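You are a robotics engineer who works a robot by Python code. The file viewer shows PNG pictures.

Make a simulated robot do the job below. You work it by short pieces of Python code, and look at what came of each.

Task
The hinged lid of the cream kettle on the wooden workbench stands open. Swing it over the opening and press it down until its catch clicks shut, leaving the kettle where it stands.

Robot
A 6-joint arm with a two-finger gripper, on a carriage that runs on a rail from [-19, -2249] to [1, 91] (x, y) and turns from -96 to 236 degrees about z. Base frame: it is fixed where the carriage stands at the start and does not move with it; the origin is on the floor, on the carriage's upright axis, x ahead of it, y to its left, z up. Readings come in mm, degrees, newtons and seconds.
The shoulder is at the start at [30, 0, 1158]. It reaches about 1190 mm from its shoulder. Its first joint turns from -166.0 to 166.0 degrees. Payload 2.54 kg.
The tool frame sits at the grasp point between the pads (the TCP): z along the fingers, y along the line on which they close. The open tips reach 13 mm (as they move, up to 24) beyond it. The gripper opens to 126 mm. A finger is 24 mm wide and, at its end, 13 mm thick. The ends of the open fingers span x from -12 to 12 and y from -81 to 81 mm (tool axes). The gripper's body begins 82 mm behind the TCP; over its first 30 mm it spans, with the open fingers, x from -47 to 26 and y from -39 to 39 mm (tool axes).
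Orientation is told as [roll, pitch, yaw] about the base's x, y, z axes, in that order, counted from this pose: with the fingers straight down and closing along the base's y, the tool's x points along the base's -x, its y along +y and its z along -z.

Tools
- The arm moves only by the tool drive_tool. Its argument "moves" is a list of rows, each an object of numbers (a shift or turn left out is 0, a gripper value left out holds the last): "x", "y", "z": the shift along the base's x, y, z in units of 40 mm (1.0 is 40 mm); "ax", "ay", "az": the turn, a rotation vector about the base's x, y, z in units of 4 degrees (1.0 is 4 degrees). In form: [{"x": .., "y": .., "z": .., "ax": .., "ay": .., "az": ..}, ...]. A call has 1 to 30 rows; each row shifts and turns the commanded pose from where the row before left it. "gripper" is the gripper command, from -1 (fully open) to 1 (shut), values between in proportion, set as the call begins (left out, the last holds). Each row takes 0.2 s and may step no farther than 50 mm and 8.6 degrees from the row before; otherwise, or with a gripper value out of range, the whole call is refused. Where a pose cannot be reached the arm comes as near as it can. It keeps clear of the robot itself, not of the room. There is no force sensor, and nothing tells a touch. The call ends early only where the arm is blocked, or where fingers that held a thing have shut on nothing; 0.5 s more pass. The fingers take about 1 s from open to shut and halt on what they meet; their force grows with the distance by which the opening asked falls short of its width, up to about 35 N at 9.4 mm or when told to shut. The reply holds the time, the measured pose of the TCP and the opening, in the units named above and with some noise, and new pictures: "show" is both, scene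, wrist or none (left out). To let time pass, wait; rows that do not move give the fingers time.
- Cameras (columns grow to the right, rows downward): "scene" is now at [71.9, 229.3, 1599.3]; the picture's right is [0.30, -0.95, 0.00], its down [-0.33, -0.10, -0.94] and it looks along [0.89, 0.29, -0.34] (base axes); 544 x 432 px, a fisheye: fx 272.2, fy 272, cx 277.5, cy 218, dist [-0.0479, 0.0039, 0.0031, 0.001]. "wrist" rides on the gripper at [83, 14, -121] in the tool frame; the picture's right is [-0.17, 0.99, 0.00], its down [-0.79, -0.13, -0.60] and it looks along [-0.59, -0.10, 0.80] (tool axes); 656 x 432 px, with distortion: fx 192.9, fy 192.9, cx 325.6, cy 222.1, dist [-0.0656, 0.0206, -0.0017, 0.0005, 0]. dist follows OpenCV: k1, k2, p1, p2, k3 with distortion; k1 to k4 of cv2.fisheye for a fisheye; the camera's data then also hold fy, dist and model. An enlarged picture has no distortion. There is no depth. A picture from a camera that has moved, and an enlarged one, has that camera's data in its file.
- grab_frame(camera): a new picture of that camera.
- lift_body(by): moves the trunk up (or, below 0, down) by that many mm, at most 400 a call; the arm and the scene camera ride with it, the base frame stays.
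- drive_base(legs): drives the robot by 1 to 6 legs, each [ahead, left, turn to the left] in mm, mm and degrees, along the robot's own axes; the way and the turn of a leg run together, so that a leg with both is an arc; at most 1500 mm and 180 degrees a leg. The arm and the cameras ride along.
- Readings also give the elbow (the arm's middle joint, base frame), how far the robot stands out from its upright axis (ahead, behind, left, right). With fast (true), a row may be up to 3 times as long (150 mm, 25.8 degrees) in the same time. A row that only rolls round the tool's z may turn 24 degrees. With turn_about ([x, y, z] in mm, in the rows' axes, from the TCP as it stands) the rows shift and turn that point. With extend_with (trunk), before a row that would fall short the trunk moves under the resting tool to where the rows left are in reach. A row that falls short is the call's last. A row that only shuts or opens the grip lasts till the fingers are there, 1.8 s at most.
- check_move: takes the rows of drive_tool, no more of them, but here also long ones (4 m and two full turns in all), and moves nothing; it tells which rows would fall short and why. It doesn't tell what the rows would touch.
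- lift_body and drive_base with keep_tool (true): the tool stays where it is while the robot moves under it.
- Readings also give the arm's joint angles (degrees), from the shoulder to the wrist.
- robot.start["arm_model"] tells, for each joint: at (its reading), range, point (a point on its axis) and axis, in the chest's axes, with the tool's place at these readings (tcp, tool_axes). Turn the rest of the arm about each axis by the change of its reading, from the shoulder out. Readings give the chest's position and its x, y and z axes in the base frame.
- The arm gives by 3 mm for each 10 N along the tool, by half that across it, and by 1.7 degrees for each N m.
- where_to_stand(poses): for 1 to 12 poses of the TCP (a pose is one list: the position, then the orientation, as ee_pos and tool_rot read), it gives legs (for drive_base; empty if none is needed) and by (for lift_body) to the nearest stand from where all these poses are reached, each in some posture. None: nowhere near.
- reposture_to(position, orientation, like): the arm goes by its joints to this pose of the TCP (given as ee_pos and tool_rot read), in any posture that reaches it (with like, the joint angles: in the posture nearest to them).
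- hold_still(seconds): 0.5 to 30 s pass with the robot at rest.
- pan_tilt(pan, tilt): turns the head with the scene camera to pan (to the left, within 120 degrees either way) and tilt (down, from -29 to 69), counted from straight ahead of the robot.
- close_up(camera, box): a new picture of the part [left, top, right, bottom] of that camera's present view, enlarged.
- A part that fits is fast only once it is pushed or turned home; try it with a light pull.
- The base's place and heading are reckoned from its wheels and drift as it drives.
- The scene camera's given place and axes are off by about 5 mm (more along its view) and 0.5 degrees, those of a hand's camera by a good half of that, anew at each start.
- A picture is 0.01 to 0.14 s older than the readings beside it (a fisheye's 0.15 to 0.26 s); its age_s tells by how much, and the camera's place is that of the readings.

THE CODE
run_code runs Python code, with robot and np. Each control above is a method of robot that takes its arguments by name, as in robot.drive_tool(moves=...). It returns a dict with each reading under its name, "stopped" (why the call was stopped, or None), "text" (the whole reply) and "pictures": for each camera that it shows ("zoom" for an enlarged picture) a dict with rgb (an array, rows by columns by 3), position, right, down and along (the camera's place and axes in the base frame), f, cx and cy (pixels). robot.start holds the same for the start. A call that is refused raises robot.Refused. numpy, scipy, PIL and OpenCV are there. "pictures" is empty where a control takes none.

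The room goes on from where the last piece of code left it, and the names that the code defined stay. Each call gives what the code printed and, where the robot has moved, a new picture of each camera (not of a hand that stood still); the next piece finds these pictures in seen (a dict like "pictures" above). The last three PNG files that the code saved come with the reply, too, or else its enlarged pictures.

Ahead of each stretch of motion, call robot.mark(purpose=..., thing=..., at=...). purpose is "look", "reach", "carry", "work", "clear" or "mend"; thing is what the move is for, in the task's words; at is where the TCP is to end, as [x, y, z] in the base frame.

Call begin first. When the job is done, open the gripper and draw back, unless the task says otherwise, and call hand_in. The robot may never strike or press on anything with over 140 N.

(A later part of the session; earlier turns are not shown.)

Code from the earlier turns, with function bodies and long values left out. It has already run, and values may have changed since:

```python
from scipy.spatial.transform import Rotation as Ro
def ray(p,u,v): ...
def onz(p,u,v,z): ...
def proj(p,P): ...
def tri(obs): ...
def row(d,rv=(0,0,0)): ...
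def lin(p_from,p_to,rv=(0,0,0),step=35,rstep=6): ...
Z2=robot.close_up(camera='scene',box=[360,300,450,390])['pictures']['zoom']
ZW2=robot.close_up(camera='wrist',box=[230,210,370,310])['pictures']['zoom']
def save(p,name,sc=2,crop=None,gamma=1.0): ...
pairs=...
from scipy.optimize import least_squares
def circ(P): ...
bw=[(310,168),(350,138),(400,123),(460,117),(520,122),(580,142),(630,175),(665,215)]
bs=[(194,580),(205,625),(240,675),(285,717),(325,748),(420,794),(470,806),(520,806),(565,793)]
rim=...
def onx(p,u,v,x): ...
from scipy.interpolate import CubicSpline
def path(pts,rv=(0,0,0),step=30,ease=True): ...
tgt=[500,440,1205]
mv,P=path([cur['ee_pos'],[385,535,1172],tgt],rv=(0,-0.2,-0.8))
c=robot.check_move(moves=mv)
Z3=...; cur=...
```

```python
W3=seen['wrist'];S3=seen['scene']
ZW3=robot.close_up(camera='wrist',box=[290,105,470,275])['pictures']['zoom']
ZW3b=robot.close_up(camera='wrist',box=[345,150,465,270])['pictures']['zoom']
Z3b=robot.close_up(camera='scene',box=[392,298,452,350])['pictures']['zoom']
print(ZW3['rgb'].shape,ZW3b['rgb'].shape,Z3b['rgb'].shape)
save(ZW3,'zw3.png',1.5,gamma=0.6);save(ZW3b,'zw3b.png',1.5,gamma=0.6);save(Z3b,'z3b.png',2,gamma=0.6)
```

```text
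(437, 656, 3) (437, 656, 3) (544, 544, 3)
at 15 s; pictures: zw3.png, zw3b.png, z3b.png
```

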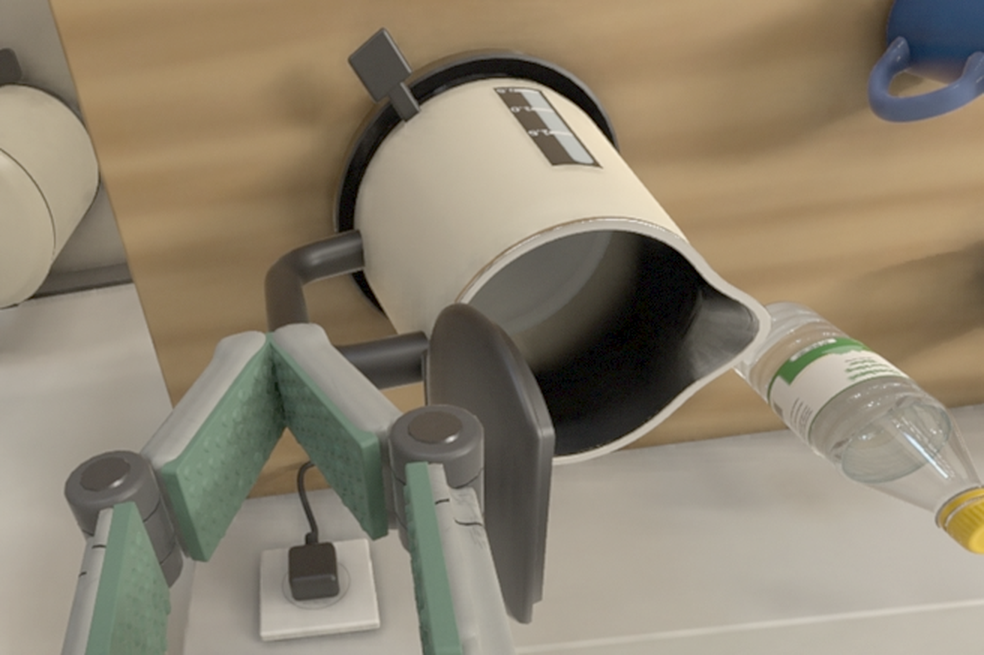

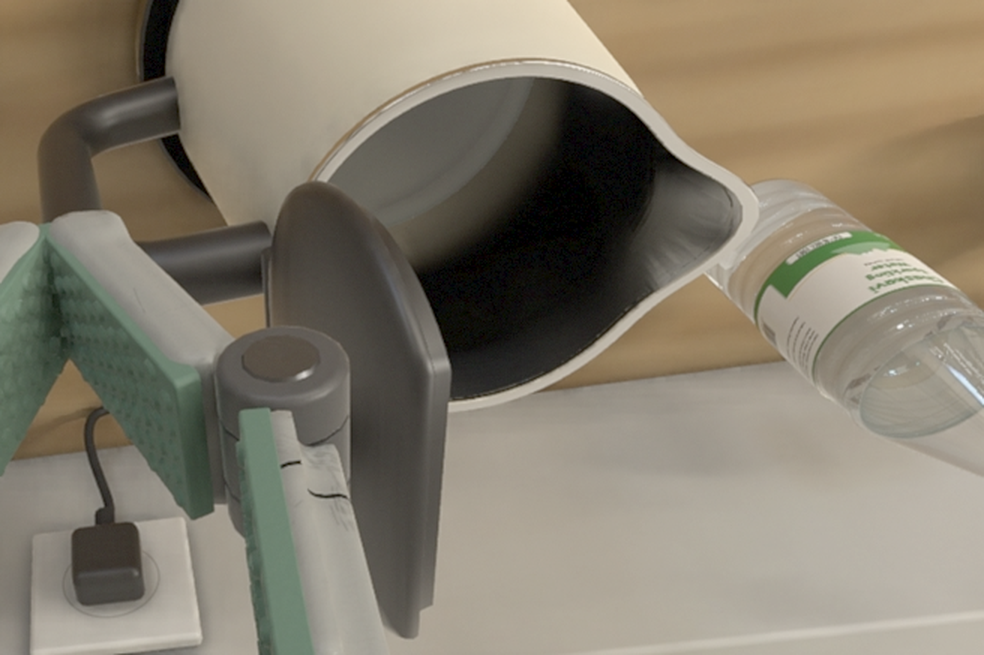

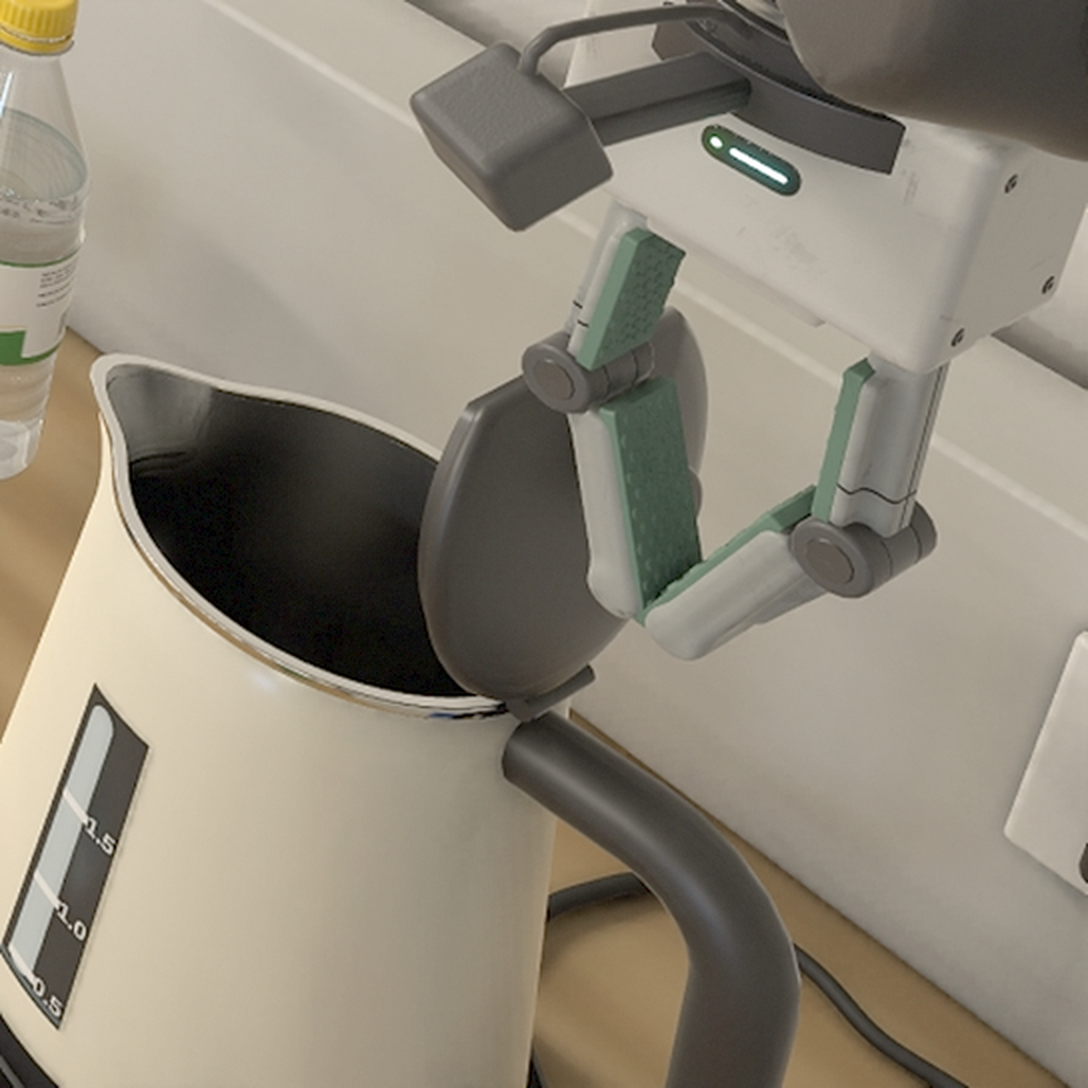

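```python
O={'g1':[(Z3b,95,684),(ZW2,447,508),(ZW3,601,167)],
'g2':[(Z3b,149,746),(ZW2,374,505),(ZW3,552,166)],
'g3':[(Z2,252,553),(ZW2,491,230),(ZW3,540,90)],
'g4':[(Z3b,58,1029),(ZW2,419,227),(ZW3,493,88)],
'sw1':[(Z2,333,768),(ZW2,251,146),(ZW3,384,27)],
'sw2':[(Z2,397,801),(ZW2,209,180),(ZW3,348,60)],
'spout':[(Z3b,96,362),(ZW3b,757,207)],
'lidn':[(Z3b,472,404),(ZW3b,436,366)],
'lidf':[(Z3b,672,308),(ZW3b,412,636)],
'kp':[(Z3b,551,377),(ZW3,434,427)],
'km':[(Z3b,828,561),(ZW3,104,472)],
'tip':[(Z3b,640,617),(ZW3,268,337)]}
def isS(p): return p['position'][2]>1550
O={k:[(p,(u+.5)/(2 if isS(p) else 1.5)-.5,(v+.5)/(2 if isS(p) else 1.5)-.5) for p,u,v in o] for k,o in O.items()}
def adj(p,q):
    e=q[:6] if isS(p) else q[6:12]
    R=Ro.from_rotvec(np.radians(e[3:])).as_matrix();o=dict(p)
    o['position']=np.array(p['position'])+e[:3]
    for k in('right','down','along'):o[k]=R@np.array(p[k])
    return o
names=list(O);tcp=np.array(cur['ee_pos'])
def res(q):
    X=q[12:].reshape(-1,3);r=[]
    for n,x in zip(names,X):
        for p,u,v in O[n]: r+=list((proj(adj(p,q),x)[0]-[u,v])/(2 if n in('spout','lidf','lidn') else 1))
    D=dict(zip(names,X))
    r+=[((D['kp']+D['km'])[1]/2-tcp[1])/.7,(D['tip'][0]-(tcp[0]-11))/1.5,(D['kp']-D['km'])[0]/.5,(D['kp']-D['km'])[2]/.5]
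    return np.r_[r,q[:3]/4,q[3:6]/.4,q[6:9]/2.2,q[9:12]/.25]
f=least_squares(res,np.r_[np.zeros(12),np.concatenate([tri(O[n])[0] for n in names])])
Q=f.x[:12];print(Q,np.sqrt(np.mean(f.fun**2)));D=dict(zip(names,f.x[12:].reshape(-1,3)))
for n in names: print(n,D[n],D[n]-tcp if n in('kp','km','tip') else '')
A=lambda p:adj(p,Q)
rimS=[(131,485),(143,520),(170,558),(210,600),(260,636),(310,663),(360,684),(410,694),(460,697),(240,394),(290,403),(340,415),(390,436),(430,457)]
rimW=[(335,172),(370,135),(420,102),(470,84),(520,77),(570,81),(610,95),(460,399),(500,392),(540,376),(580,350)]
for z in (1045,1050,1055,1060,1065):
    print(z,circ([onz(A(Z3b),u/2,v/2,z) for u,v in rimS]),circ([onz(A(ZW3b),u/1.5,v/1.5,z) for u,v in rimW]),onz(A(Z3b),522/2,708/2,z+4),onz(A(Z3b),590/2,672/2,z+4))
```

```text
[-3.02 -3.64  4.45  0.15  0.61  0.19 -2.78  0.67 -1.35 -0.09 -0.17 -0.21] 0.548586913493447
g1 [ 525.27  578.15 1000.62] 
g2 [ 520.86  556.49 1000.47] 
g3 [513.52 582.55 891.94] 
g4 [507.86 556.39 890.92] 
sw1 [470.17 501.93 879.84] 
sw2 [483.02 480.63 879.96] 
spout [ 583.53  633.36 1052.81] 
lidn [ 544.28  508.68 1159.35] 
lidf [ 635.41  508.54 1152.93] 
kp [ 488.46  468.65 1226.15] [-10.14  29.55  19.05]
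km [ 488.41  409.64 1225.98] [-10.19 -29.46  18.88]
tip [ 489.32  438.88 1181.23] [ -9.28  -0.22 -25.87]
1045 (array([594.2 , 556.45,  55.31]), np.float64(1.6532464655102714)) (array([591.05, 556.48,  56.72]), np.float64(0.7688643253063745)) [ 579.66  493.18 1049.  ] [ 608.34  491.68 1049.  ]
1050 (array([588.85, 553.83,  54.89]), np.float64(1.6408038537411613)) (array([587.94, 554.68,  55.71]), np.float64(0.7552346027656398)) [ 574.4   491.03 1054.  ] [ 602.86  489.54 1054.  ]
1055 (array([583.51, 551.21,  54.48]), np.float64(1.628361241783729)) (array([584.82, 552.87,  54.71]), np.float64(0.7416048807826883)) [ 569.13  488.87 1059.  ] [ 597.37  487.4  1059.  ]
1060 (array([578.16, 548.59,  54.06]), np.float64(1.615918630126707)) (array([581.71, 551.07,  53.7 ]), np.float64(0.7279751588869772)) [ 563.86  486.72 1064.  ] [ 591.89  485.25 1064.  ]
1065 (array([572.82, 545.98,  53.65]), np.float64(1.6034760178910759)) (array([578.6 , 549.26,  52.69]), np.float64(0.7143454367174584)) [ 558.6   484.57 1069.  ] [ 586.41  483.11 1069.  ]
at 15 s; pictures: none, as the robot has not moved
```

```python
H=np.array([586.5,489.5,1057.])
def tcp_at(th,rho,n=5):
    t=np.radians(th);return H+np.array([0,rho*np.cos(t)-n*np.sin(t)-11,rho*np.sin(t)+n*np.cos(t)+24])
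pre=np.array([586.5,470,1168.])
mv1,P1=path([cur['ee_pos'],[560,448,1180],pre],rv=(0,-0.2,0.1),step=25)
arc=[pre]+[tcp_at(th,np.interp(th,[10,75],[92,86])) for th in (75,62,49,36,23,10)]
mv2,P2=path(arc,step=12)
print(P1,P2)
c=robot.check_move(moves=mv1+mv2+[row((0,2,-30))]);print(c['text'])
if 'every row' in c['text']:
    robot.mark(purpose='reach',thing='lid of the cream kettle',at=pre.tolist())
    cur=robot.drive_tool(moves=mv1,show='wrist');print(cur['ee_pos'],cur['stopped'])
    W4=cur['pictures']['wrist'];save(W4,'w4.png',3,crop=(220,100,540,320),gamma=.7)
    if not cur['stopped'] and np.linalg.norm(np.array(cur['ee_pos'])-pre)<5:
        robot.mark(purpose='work',thing='lid of the cream kettle',at=P2[-1].round().tolist())
        cur=robot.drive_tool(moves=mv2);print(cur['text'])
        cmd=P2[-1].copy()
        Z5=robot.close_up(camera='scene',box=[382,295,442,350])['pictures']['zoom']
        ZW5=robot.close_up(camera='wrist',box=[200,90,440,270])['pictures']['zoom']
        save(Z5,'z5.png',2,gamma=.6);save(ZW5,'zw5.png',1.5,gamma=.6)
```

```text
[[ 498.6   439.1  1207.1 ]
 [ 505.37  438.96 1204.13]
 [ 519.74  438.98 1197.82]
 [ 538.27  440.67 1189.66]
 [ 555.5   445.75 1182.01]
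 [ 570.93  455.55 1175.08]
 [ 581.62  465.21 1170.22]
 [ 586.5   470.   1168.  ]] [[ 586.5   470.   1168.  ]
 [ 586.5   473.98 1167.72]
 [ 586.5   482.49 1167.05]
 [ 586.5   493.79 1165.71]
 [ 586.5   504.97 1163.48]
 [ 586.5   515.83 1160.03]
 [ 586.5   526.11 1155.12]
 [ 586.5   535.66 1148.89]
 [ 586.5   544.34 1141.5 ]
 [ 586.5   552.06 1133.09]
 [ 586.5   558.6  1123.75]
 [ 586.5   563.71 1113.61]
 [ 586.5   566.85 1105.65]
 [ 586.5   568.23 1101.9 ]]
every row is in reach
[589.0, 471.6, 1166.5] None
time_s: 19.4
ee_pos: [588.0, 563.6, 1113.5]
tool_rot: [0.1, -0.3, -0.2]
opening: 0.0
joint angles: [1.5, 48.3, 0.0, 121.4, -0.2, 90.0, 44.1]
elbow: [262.4, 254.0, 1562.5]
joints allow a turn about the tool's z of: [120.0, -210.0]
trunk travel left (down, up): [-484.0, 6.0]
robot x, y, heading: [2.0, 1.6, 45.6]
stands out: [860.0, 1870.0, 321.0, 1819.0]
chest position: [-0.2, -2.8, 1263.1]
chest axes: [[0.7024, 0.7118, 0.002], [-0.7118, 0.7024, 0.0004], [-0.0011, -0.0018, 1.0]]
head pan, tilt: [17.7, 20.1]
at 19 s; pictures: scene, wrist, w4.png, z5.png, zw5.png
```

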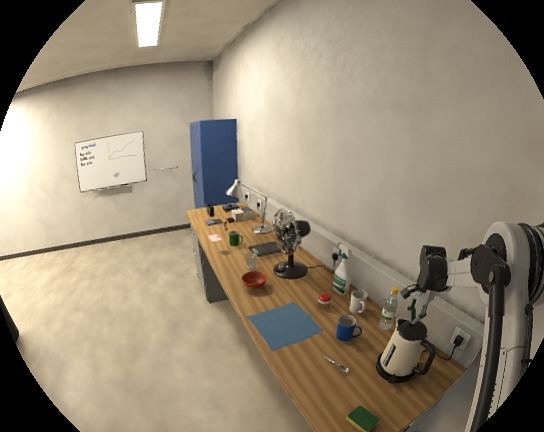

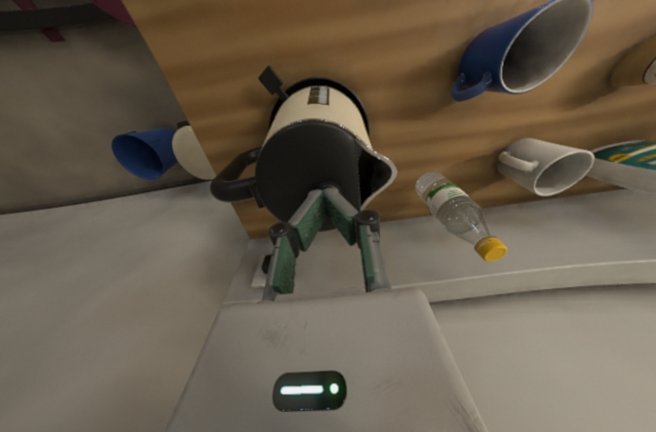

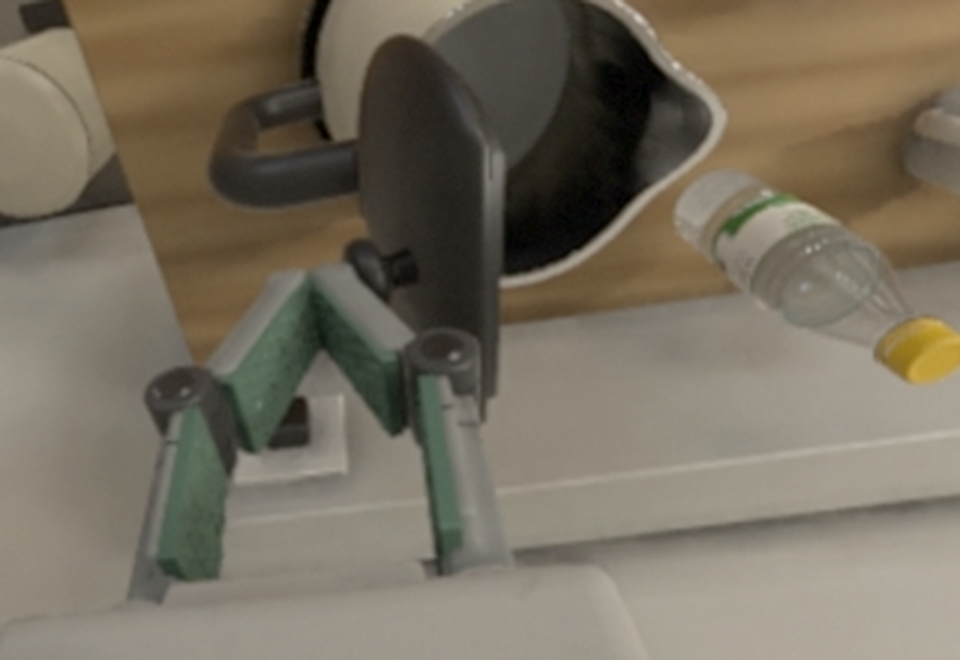

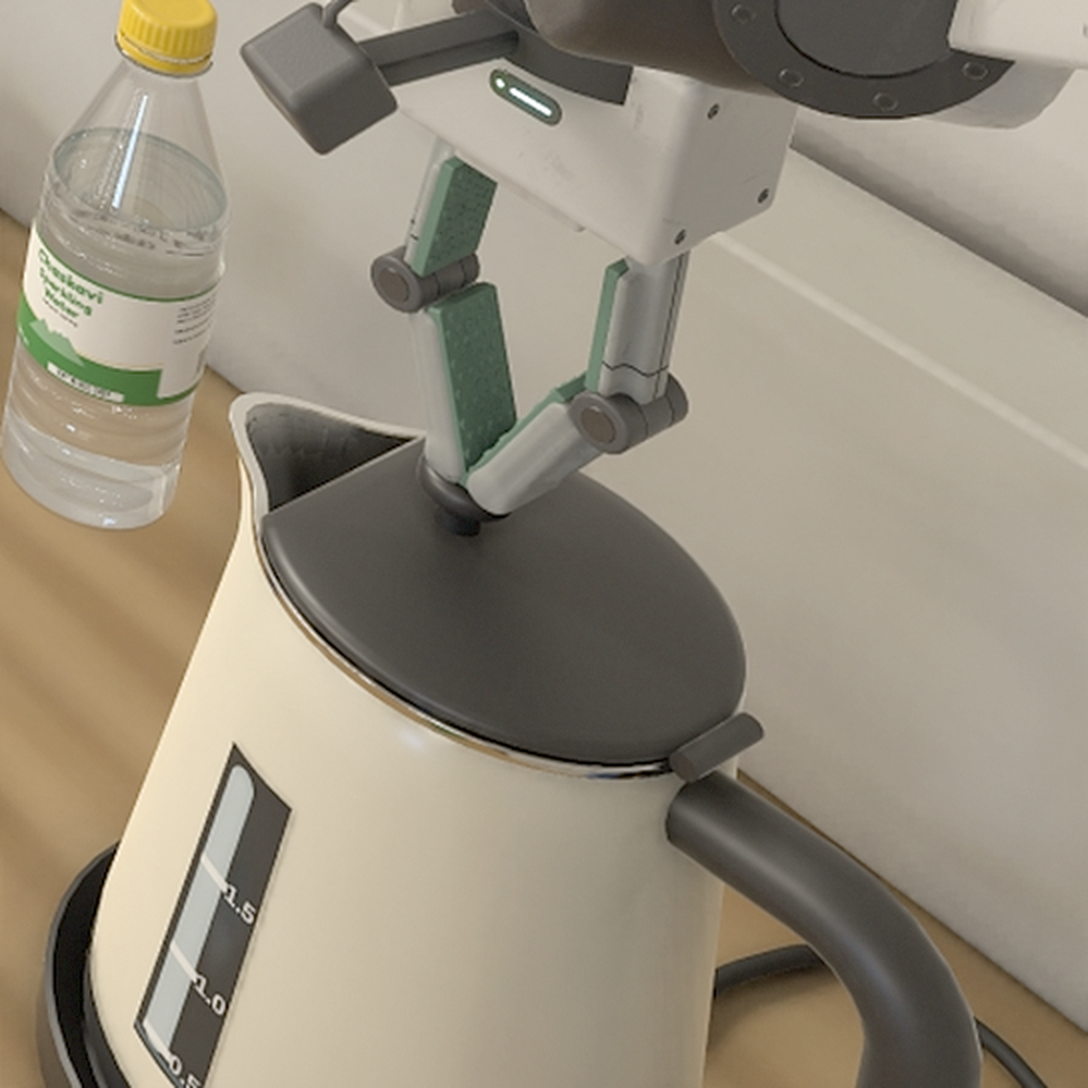

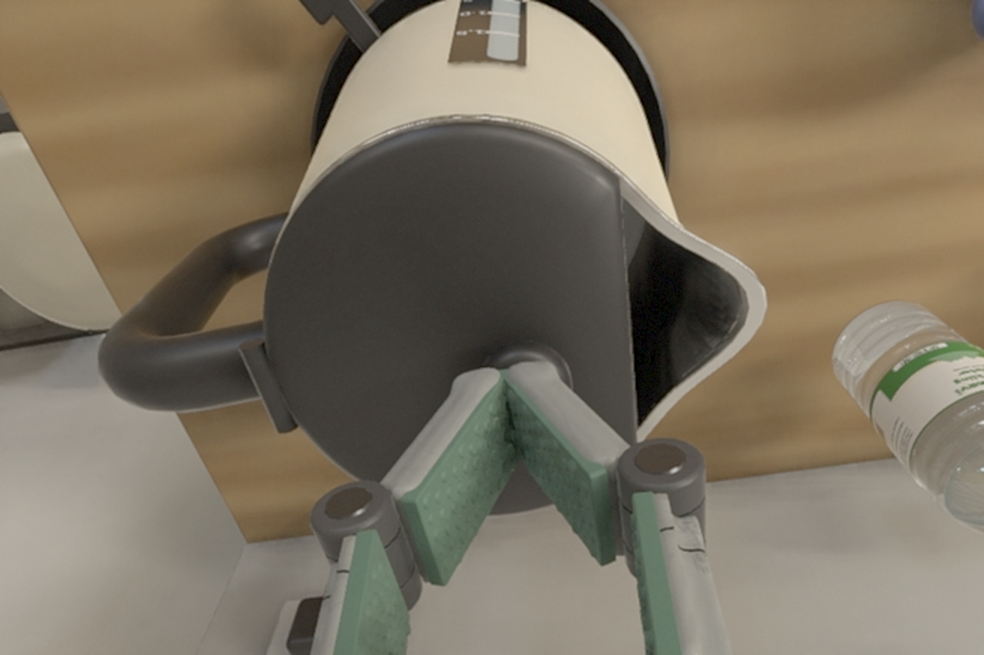

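```python
print(cmd,cur['ee_pos'])
for n,a,b in [('lid corner',(268,520),(613,183)),('spout',(235,402),(765,288)),('g1',(234,744),(527,67)),('g2',(292,808),(448,63))]:
    print(n,tri([(A(Z5),a[0]/2,a[1]/2),(A(ZW5),b[0]/1.5,b[1]/1.5)]))
print(Z5['position'],Z3b['position'],Z5['along']*100,Z3b['along']*100)
v=D['lidn']-H
for d in (70,72,74,76,78,80):
    X=H+Ro.from_rotvec([-np.radians(d),0,0]).apply(v);print(d,X,proj(A(Z5),X)*2,proj(A(ZW5),X)*1.5)
for n in('spout','g1','g2'):print(n,proj(A(Z5),D[n])*2,proj(A(ZW5),D[n])*1.5)
ZW5b=robot.close_up(camera='wrist',box=[295,110,400,180])['pictures']['zoom']
save(ZW5b,'zw5b.png',2,gamma=.6)
Z5b=robot.close_up(camera='scene',box=[392,312,430,345])['pictures']['zoom']
save(Z5b,'z5b.png',2,gamma=.6)
```

```text
[ 586.5   568.23 1101.9 ] [588.0, 563.6, 1113.5]
lid corner (array([ 546.27,  594.76, 1057.24]), [np.float64(1.3303358502875626), np.float64(1.3303358502877662)])
spout (array([ 580.98,  632.73, 1053.85]), [np.float64(1.83429490464804), np.float64(1.8342949046478654)])
g1 (array([524.51, 578.08, 999.91]), [np.float64(1.196254590572409), np.float64(1.1962545905724549)])
g2 (array([ 519.42,  555.73, 1001.3 ]), [np.float64(1.1041327235512557), np.float64(1.1041327235514553)])
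[-114.5  209.3 1705.6] [-112.9  212.3 1704.9] [ 42.52  83.84 -34.1 ] [ 42.43  83.81 -34.3 ]
70 [ 544.28  592.23 1073.98] [[275.7 481.4]] [[604.79 199.08]]
72 [ 544.28  592.76 1070.39] [[271.95 490.02]] [[605.46 194.36]]
74 [ 544.28  593.17 1066.78] [[268.59 498.95]] [[605.56 189.9 ]]
76 [ 544.28  593.44 1063.15] [[265.62 508.19]] [[605.1  185.68]]
78 [ 544.28  593.6  1059.52] [[263.05 517.72]] [[604.13 181.7 ]]
80 [ 544.28  593.62 1055.89] [[260.88 527.54]] [[602.67 177.95]]
spout [[231.9 397.9]] [[759.51 298.97]]
g1 [[231.41 739.5 ]] [[524.62  73.44]]
g2 [[288.14 805.02]] [[449.33  70.98]]
at 19 s; pictures: zw5b.png, z5b.png
```

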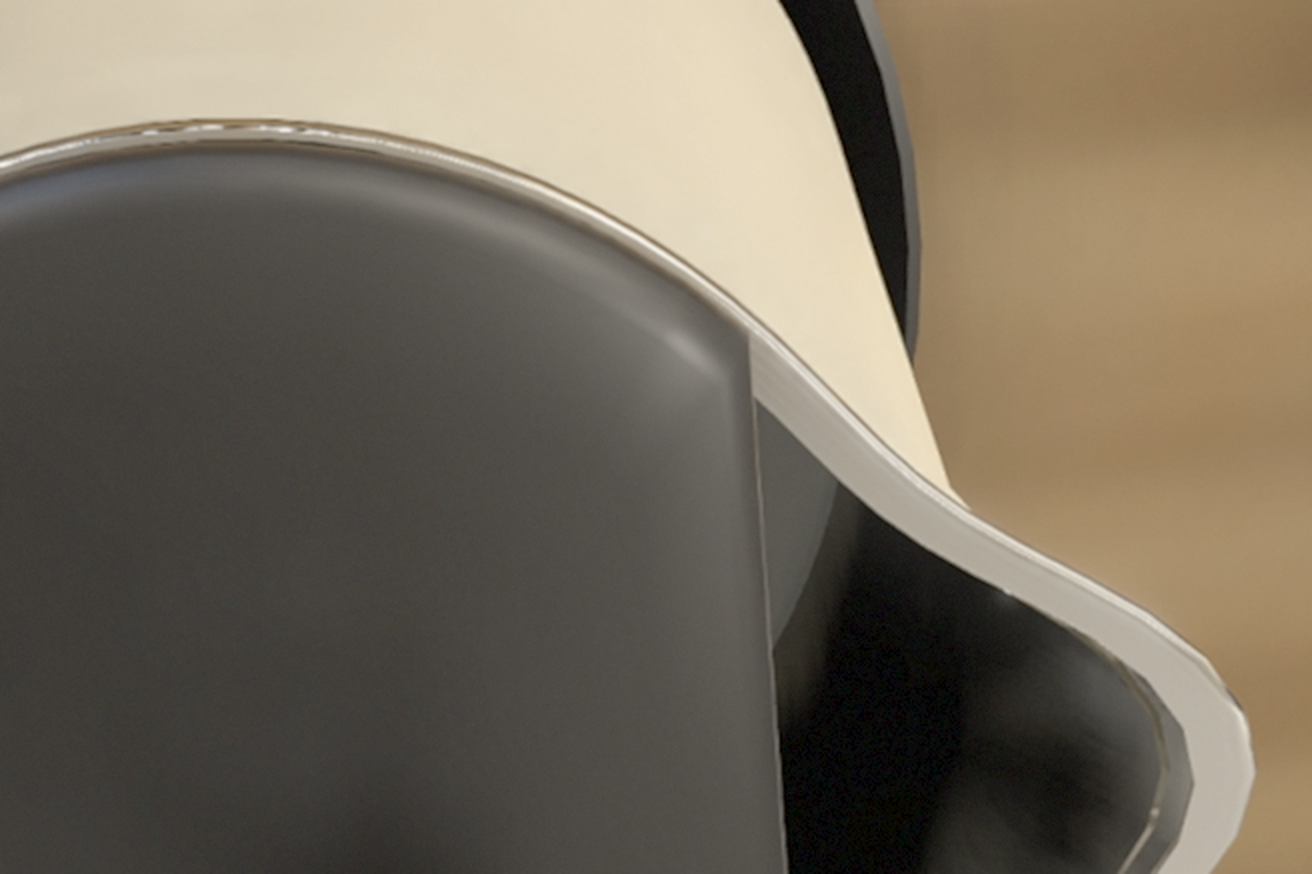

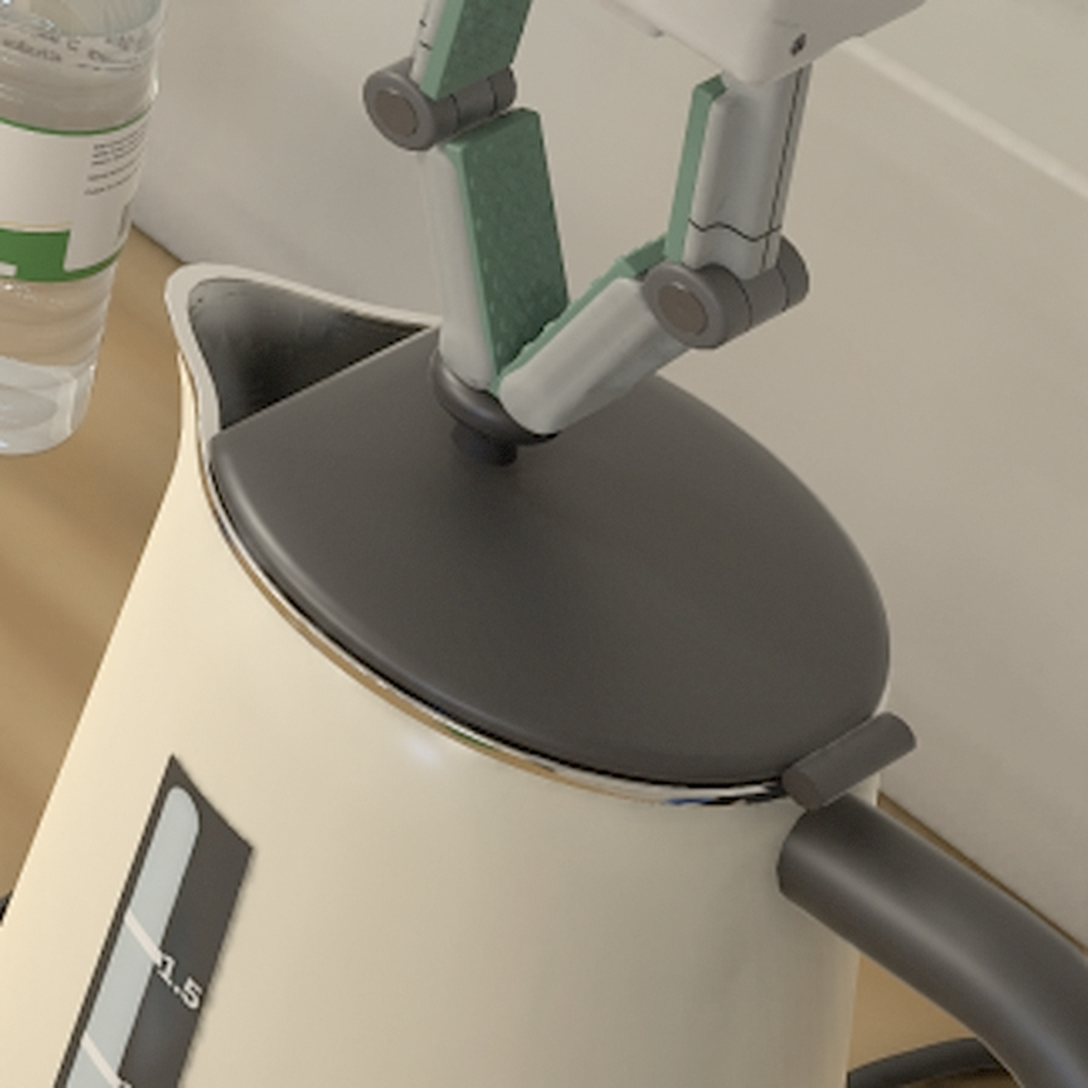

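```python
robot.mark(purpose='clear',thing='lid of the cream kettle',at=[588,565,1146])
cur=robot.drive_tool(moves=[row((0,-2,5)),row((0,-2,9)),row((0,0,14)),row((0,0,17))]);print(cur['text'])
ZW6=robot.close_up(camera='wrist',box=[220,80,420,230])['pictures']['zoom']
save(ZW6,'zw6.png',1.5,gamma=.6)
Z6=robot.close_up(camera='scene',box=[392,312,430,345])['pictures']['zoom']
save(Z6,'z6.png',2,gamma=.6)
```

```text
time_s: 20.6
ee_pos: [589.0, 565.9, 1146.0]
tool_rot: [0.2, -0.3, -0.2]
opening: 0.0
joint angles: [1.6, 45.8, 0.0, 118.0, -0.1, 89.7, 44.0]
elbow: [250.3, 242.6, 1573.1]
joints allow a turn about the tool's z of: [120.0, -210.0]
trunk travel left (down, up): [-484.0, 6.0]
robot x, y, heading: [2.0, 1.7, 45.6]
stands out: [861.0, 1871.0, 322.0, 1818.0]
chest position: [-0.4, 0.0, 1264.8]
chest axes: [[0.7019, 0.7123, -0.0001], [-0.7123, 0.7019, 0.0], [0.0001, 0.0, 1.0]]
head pan, tilt: [17.7, 20.1]
at 21 s; pictures: scene, wrist, zw6.png, z6.png
```

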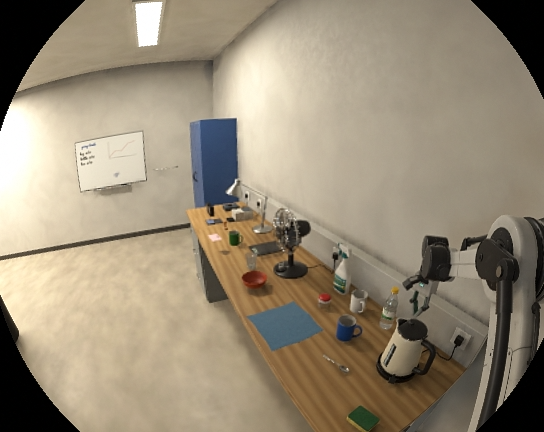

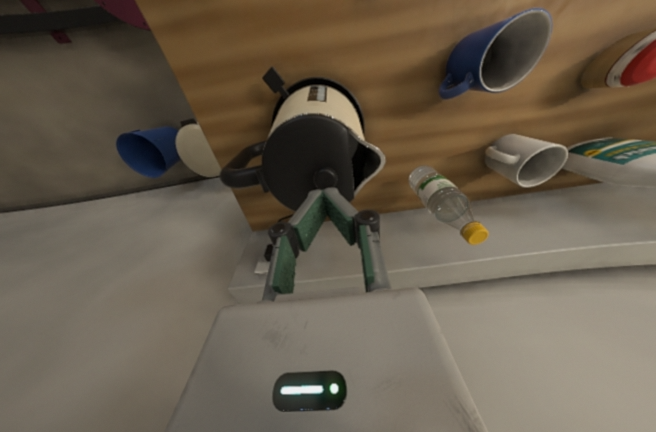

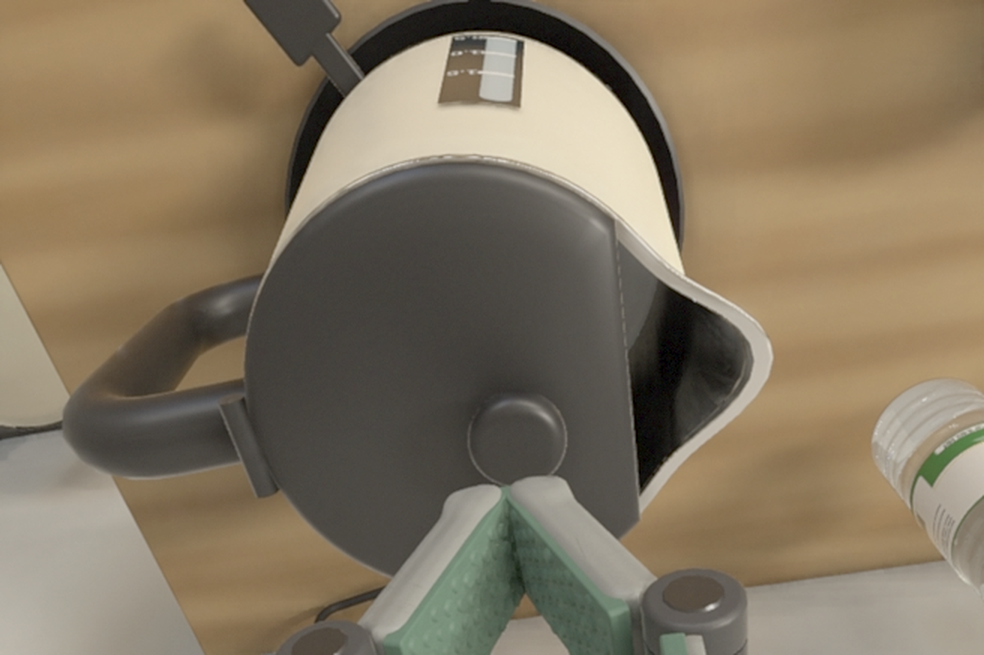

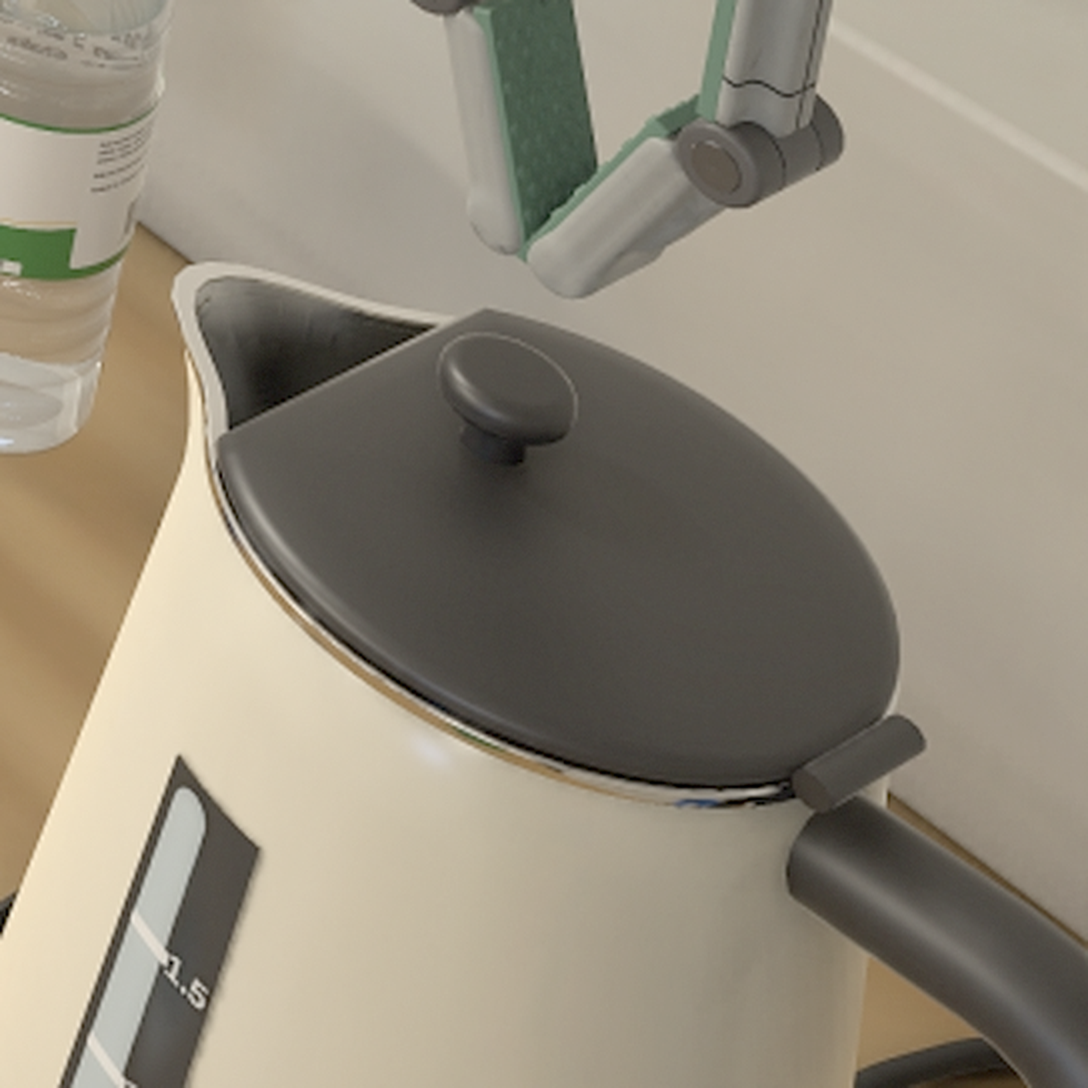

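```python
save(Z6,'seam.png',4,crop=(90,190,420,420),gamma=.6)
# rim plane against lid front corners
for n,a,b in [('lid near corner',(221,438),(615,221)),('lid far corner',(487,309),(639,520)),('spout',(179,274),(772,352)),('hinge near',(817,790),(232,404)),('g1',(180,754),(521,108)),('g2',(260,848),(438,104))]:
    print(n,tri([(A(Z6),a[0]/2,a[1]/2),(A(ZW6),b[0]/1.5,b[1]/1.5)]))
Z7=robot.close_up(camera='scene',box=[370,285,470,385])['pictures']['zoom']
save(np.hstack([Z3['rgb'][:420,20:330],Z7['rgb'][:420,20:330]]),'cmp.png',2,gamma=.7)
```

```text
lid near corner (array([ 544.9 ,  595.4 , 1058.67]), [np.float64(1.0702257266185016), np.float64(1.0702257266183732)])
lid far corner (array([ 627.4 ,  594.6 , 1055.93]), [np.float64(1.202277964356468), np.float64(1.202277964356487)])
spout (array([ 584.82,  634.2 , 1050.89]), [np.float64(0.46676558028882054), np.float64(0.46676558028874304)])
hinge near (array([ 572.37,  490.33, 1055.79]), [np.float64(0.5073037525213032), np.float64(0.5073037525213134)])
g1 (array([ 523.71,  577.41, 1002.2 ]), [np.float64(0.7650938345200313), np.float64(0.7650938345200894)])
g2 (array([ 518.82,  555.33, 1002.32]), [np.float64(0.6079649244770662), np.float64(0.6079649244770486)])
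at 21 s; pictures: seam.png, cmp.png
```

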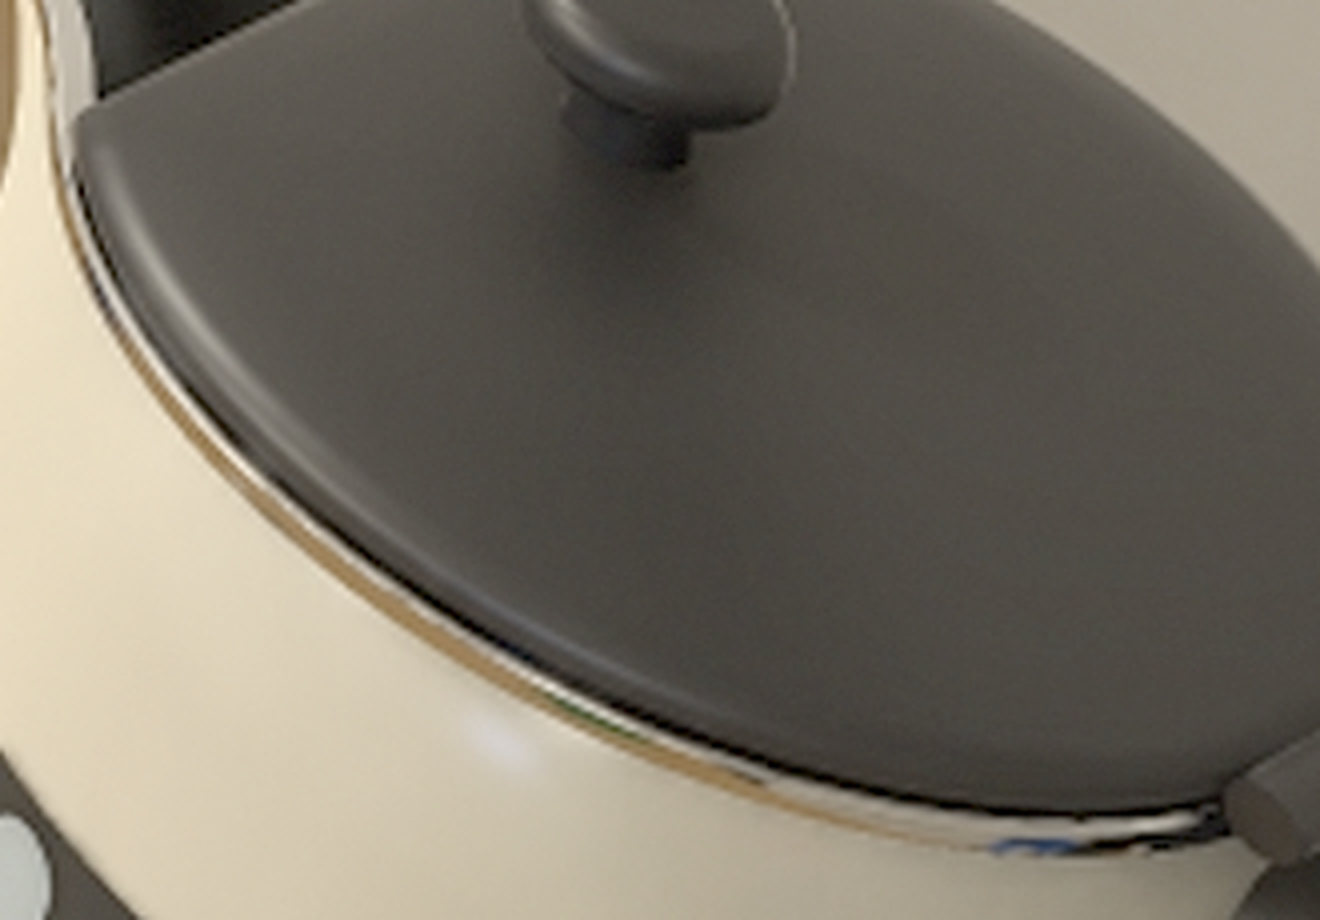

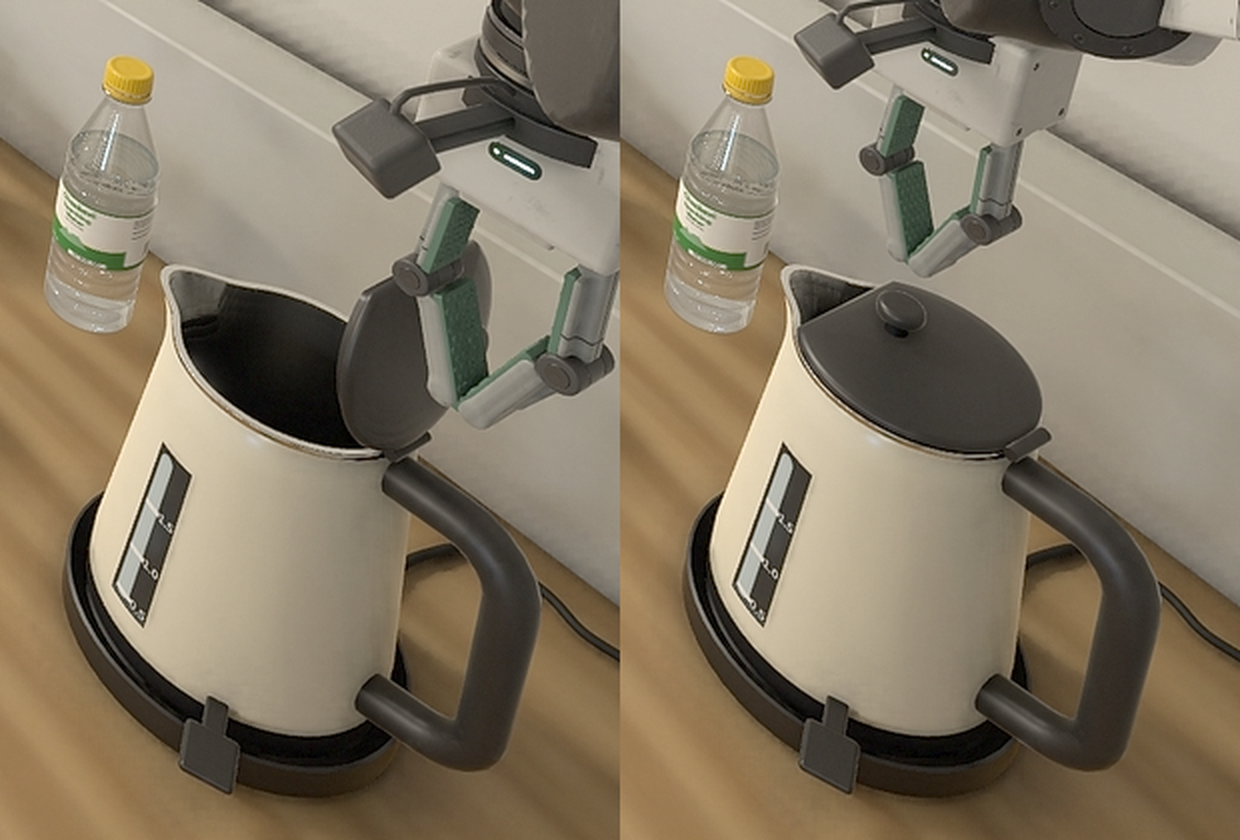

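```python
tgt=[495,475,1215]
mv,P=path([cur['ee_pos'],[550,528,1185],tgt],step=30)
c=robot.check_move(moves=mv);print(c['text'])
if 'every row' in c['text']:
    robot.mark(purpose='clear',thing='lid of the cream kettle',at=tgt)
    cur=robot.drive_tool(moves=mv,gripper=-1);print(cur['text'])
    Z8=robot.close_up(camera='scene',box=[370,295,460,385])['pictures']['zoom'];save(Z8,'z8.png',2,gamma=.7)
```

```text
every row is in reach
time_s: 22.5
ee_pos: [493.3, 474.0, 1216.4]
tool_rot: [0.0, -0.4, -0.2]
opening: 124.8
joint angles: [1.6, 26.4, 0.0, 121.0, -0.3, 89.6, 44.0]
elbow: [165.1, 160.4, 1664.4]
joints allow a turn about the tool's z of: [120.0, -210.0]
trunk travel left (down, up): [-484.0, 6.0]
robot x, y, heading: [2.0, 1.7, 45.6]
stands out: [751.0, 1871.0, 322.0, 1818.0]
chest position: [-0.5, -0.1, 1264.8]
chest axes: [[0.7019, 0.7122, 0.0], [-0.7122, 0.7019, 0.0], [0.0, 0.0, 1.0]]
head pan, tilt: [17.7, 20.1]
at 22 s; pictures: scene, wrist, z8.png
```

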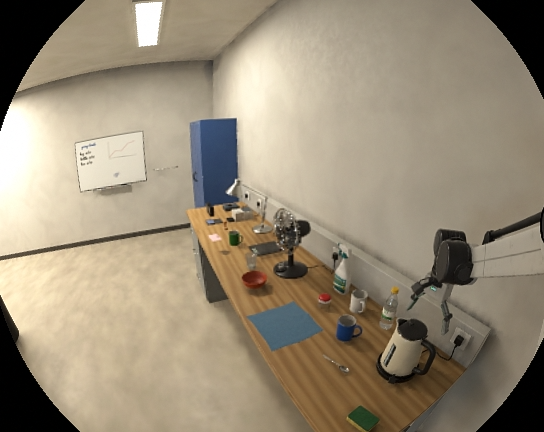

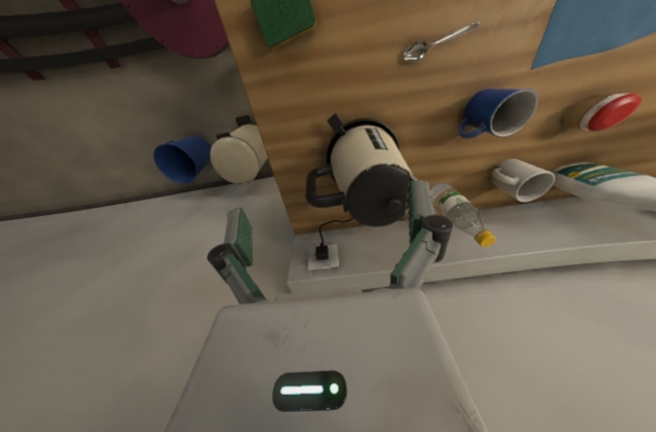

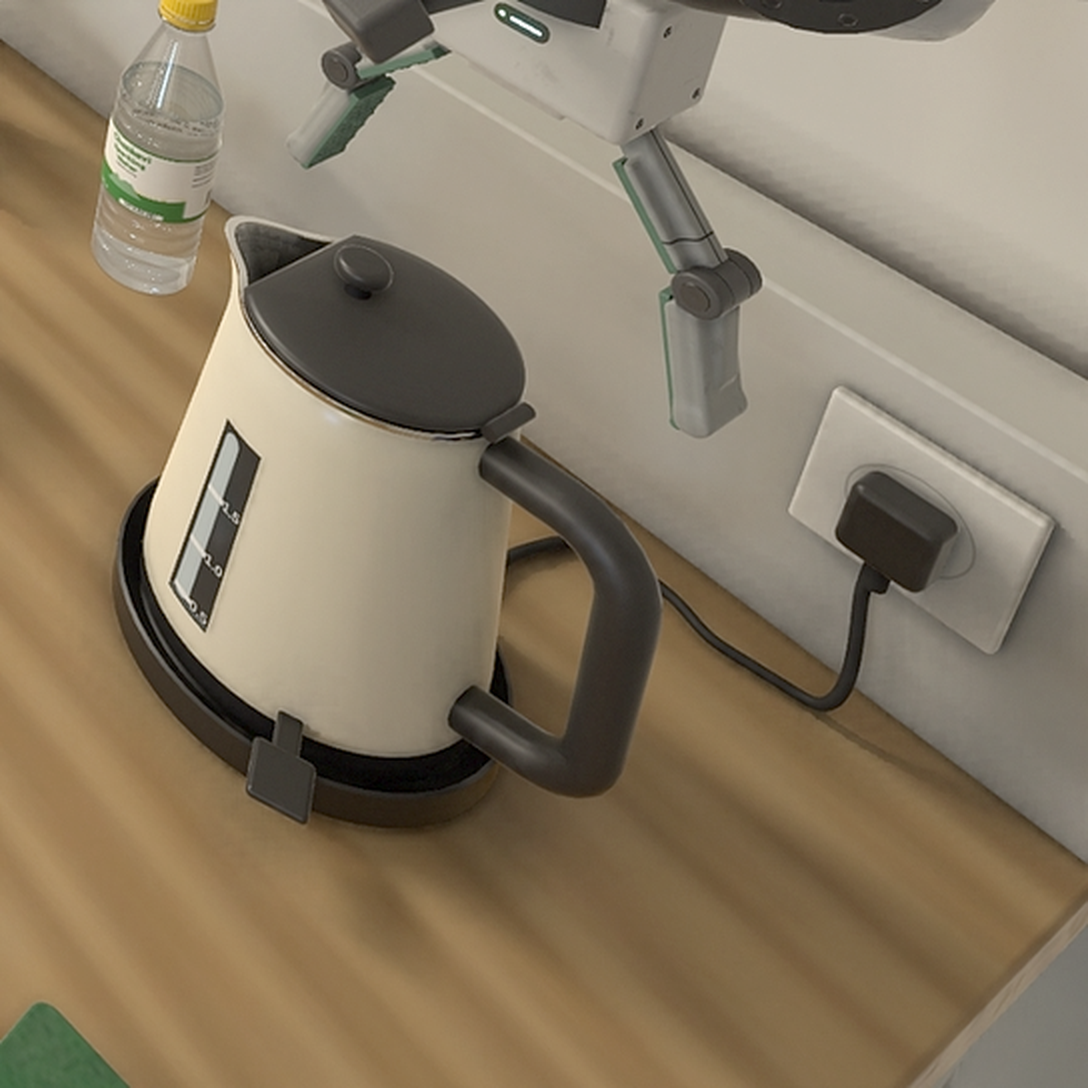

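Request:
hand_in()

```text
Handed in.
```

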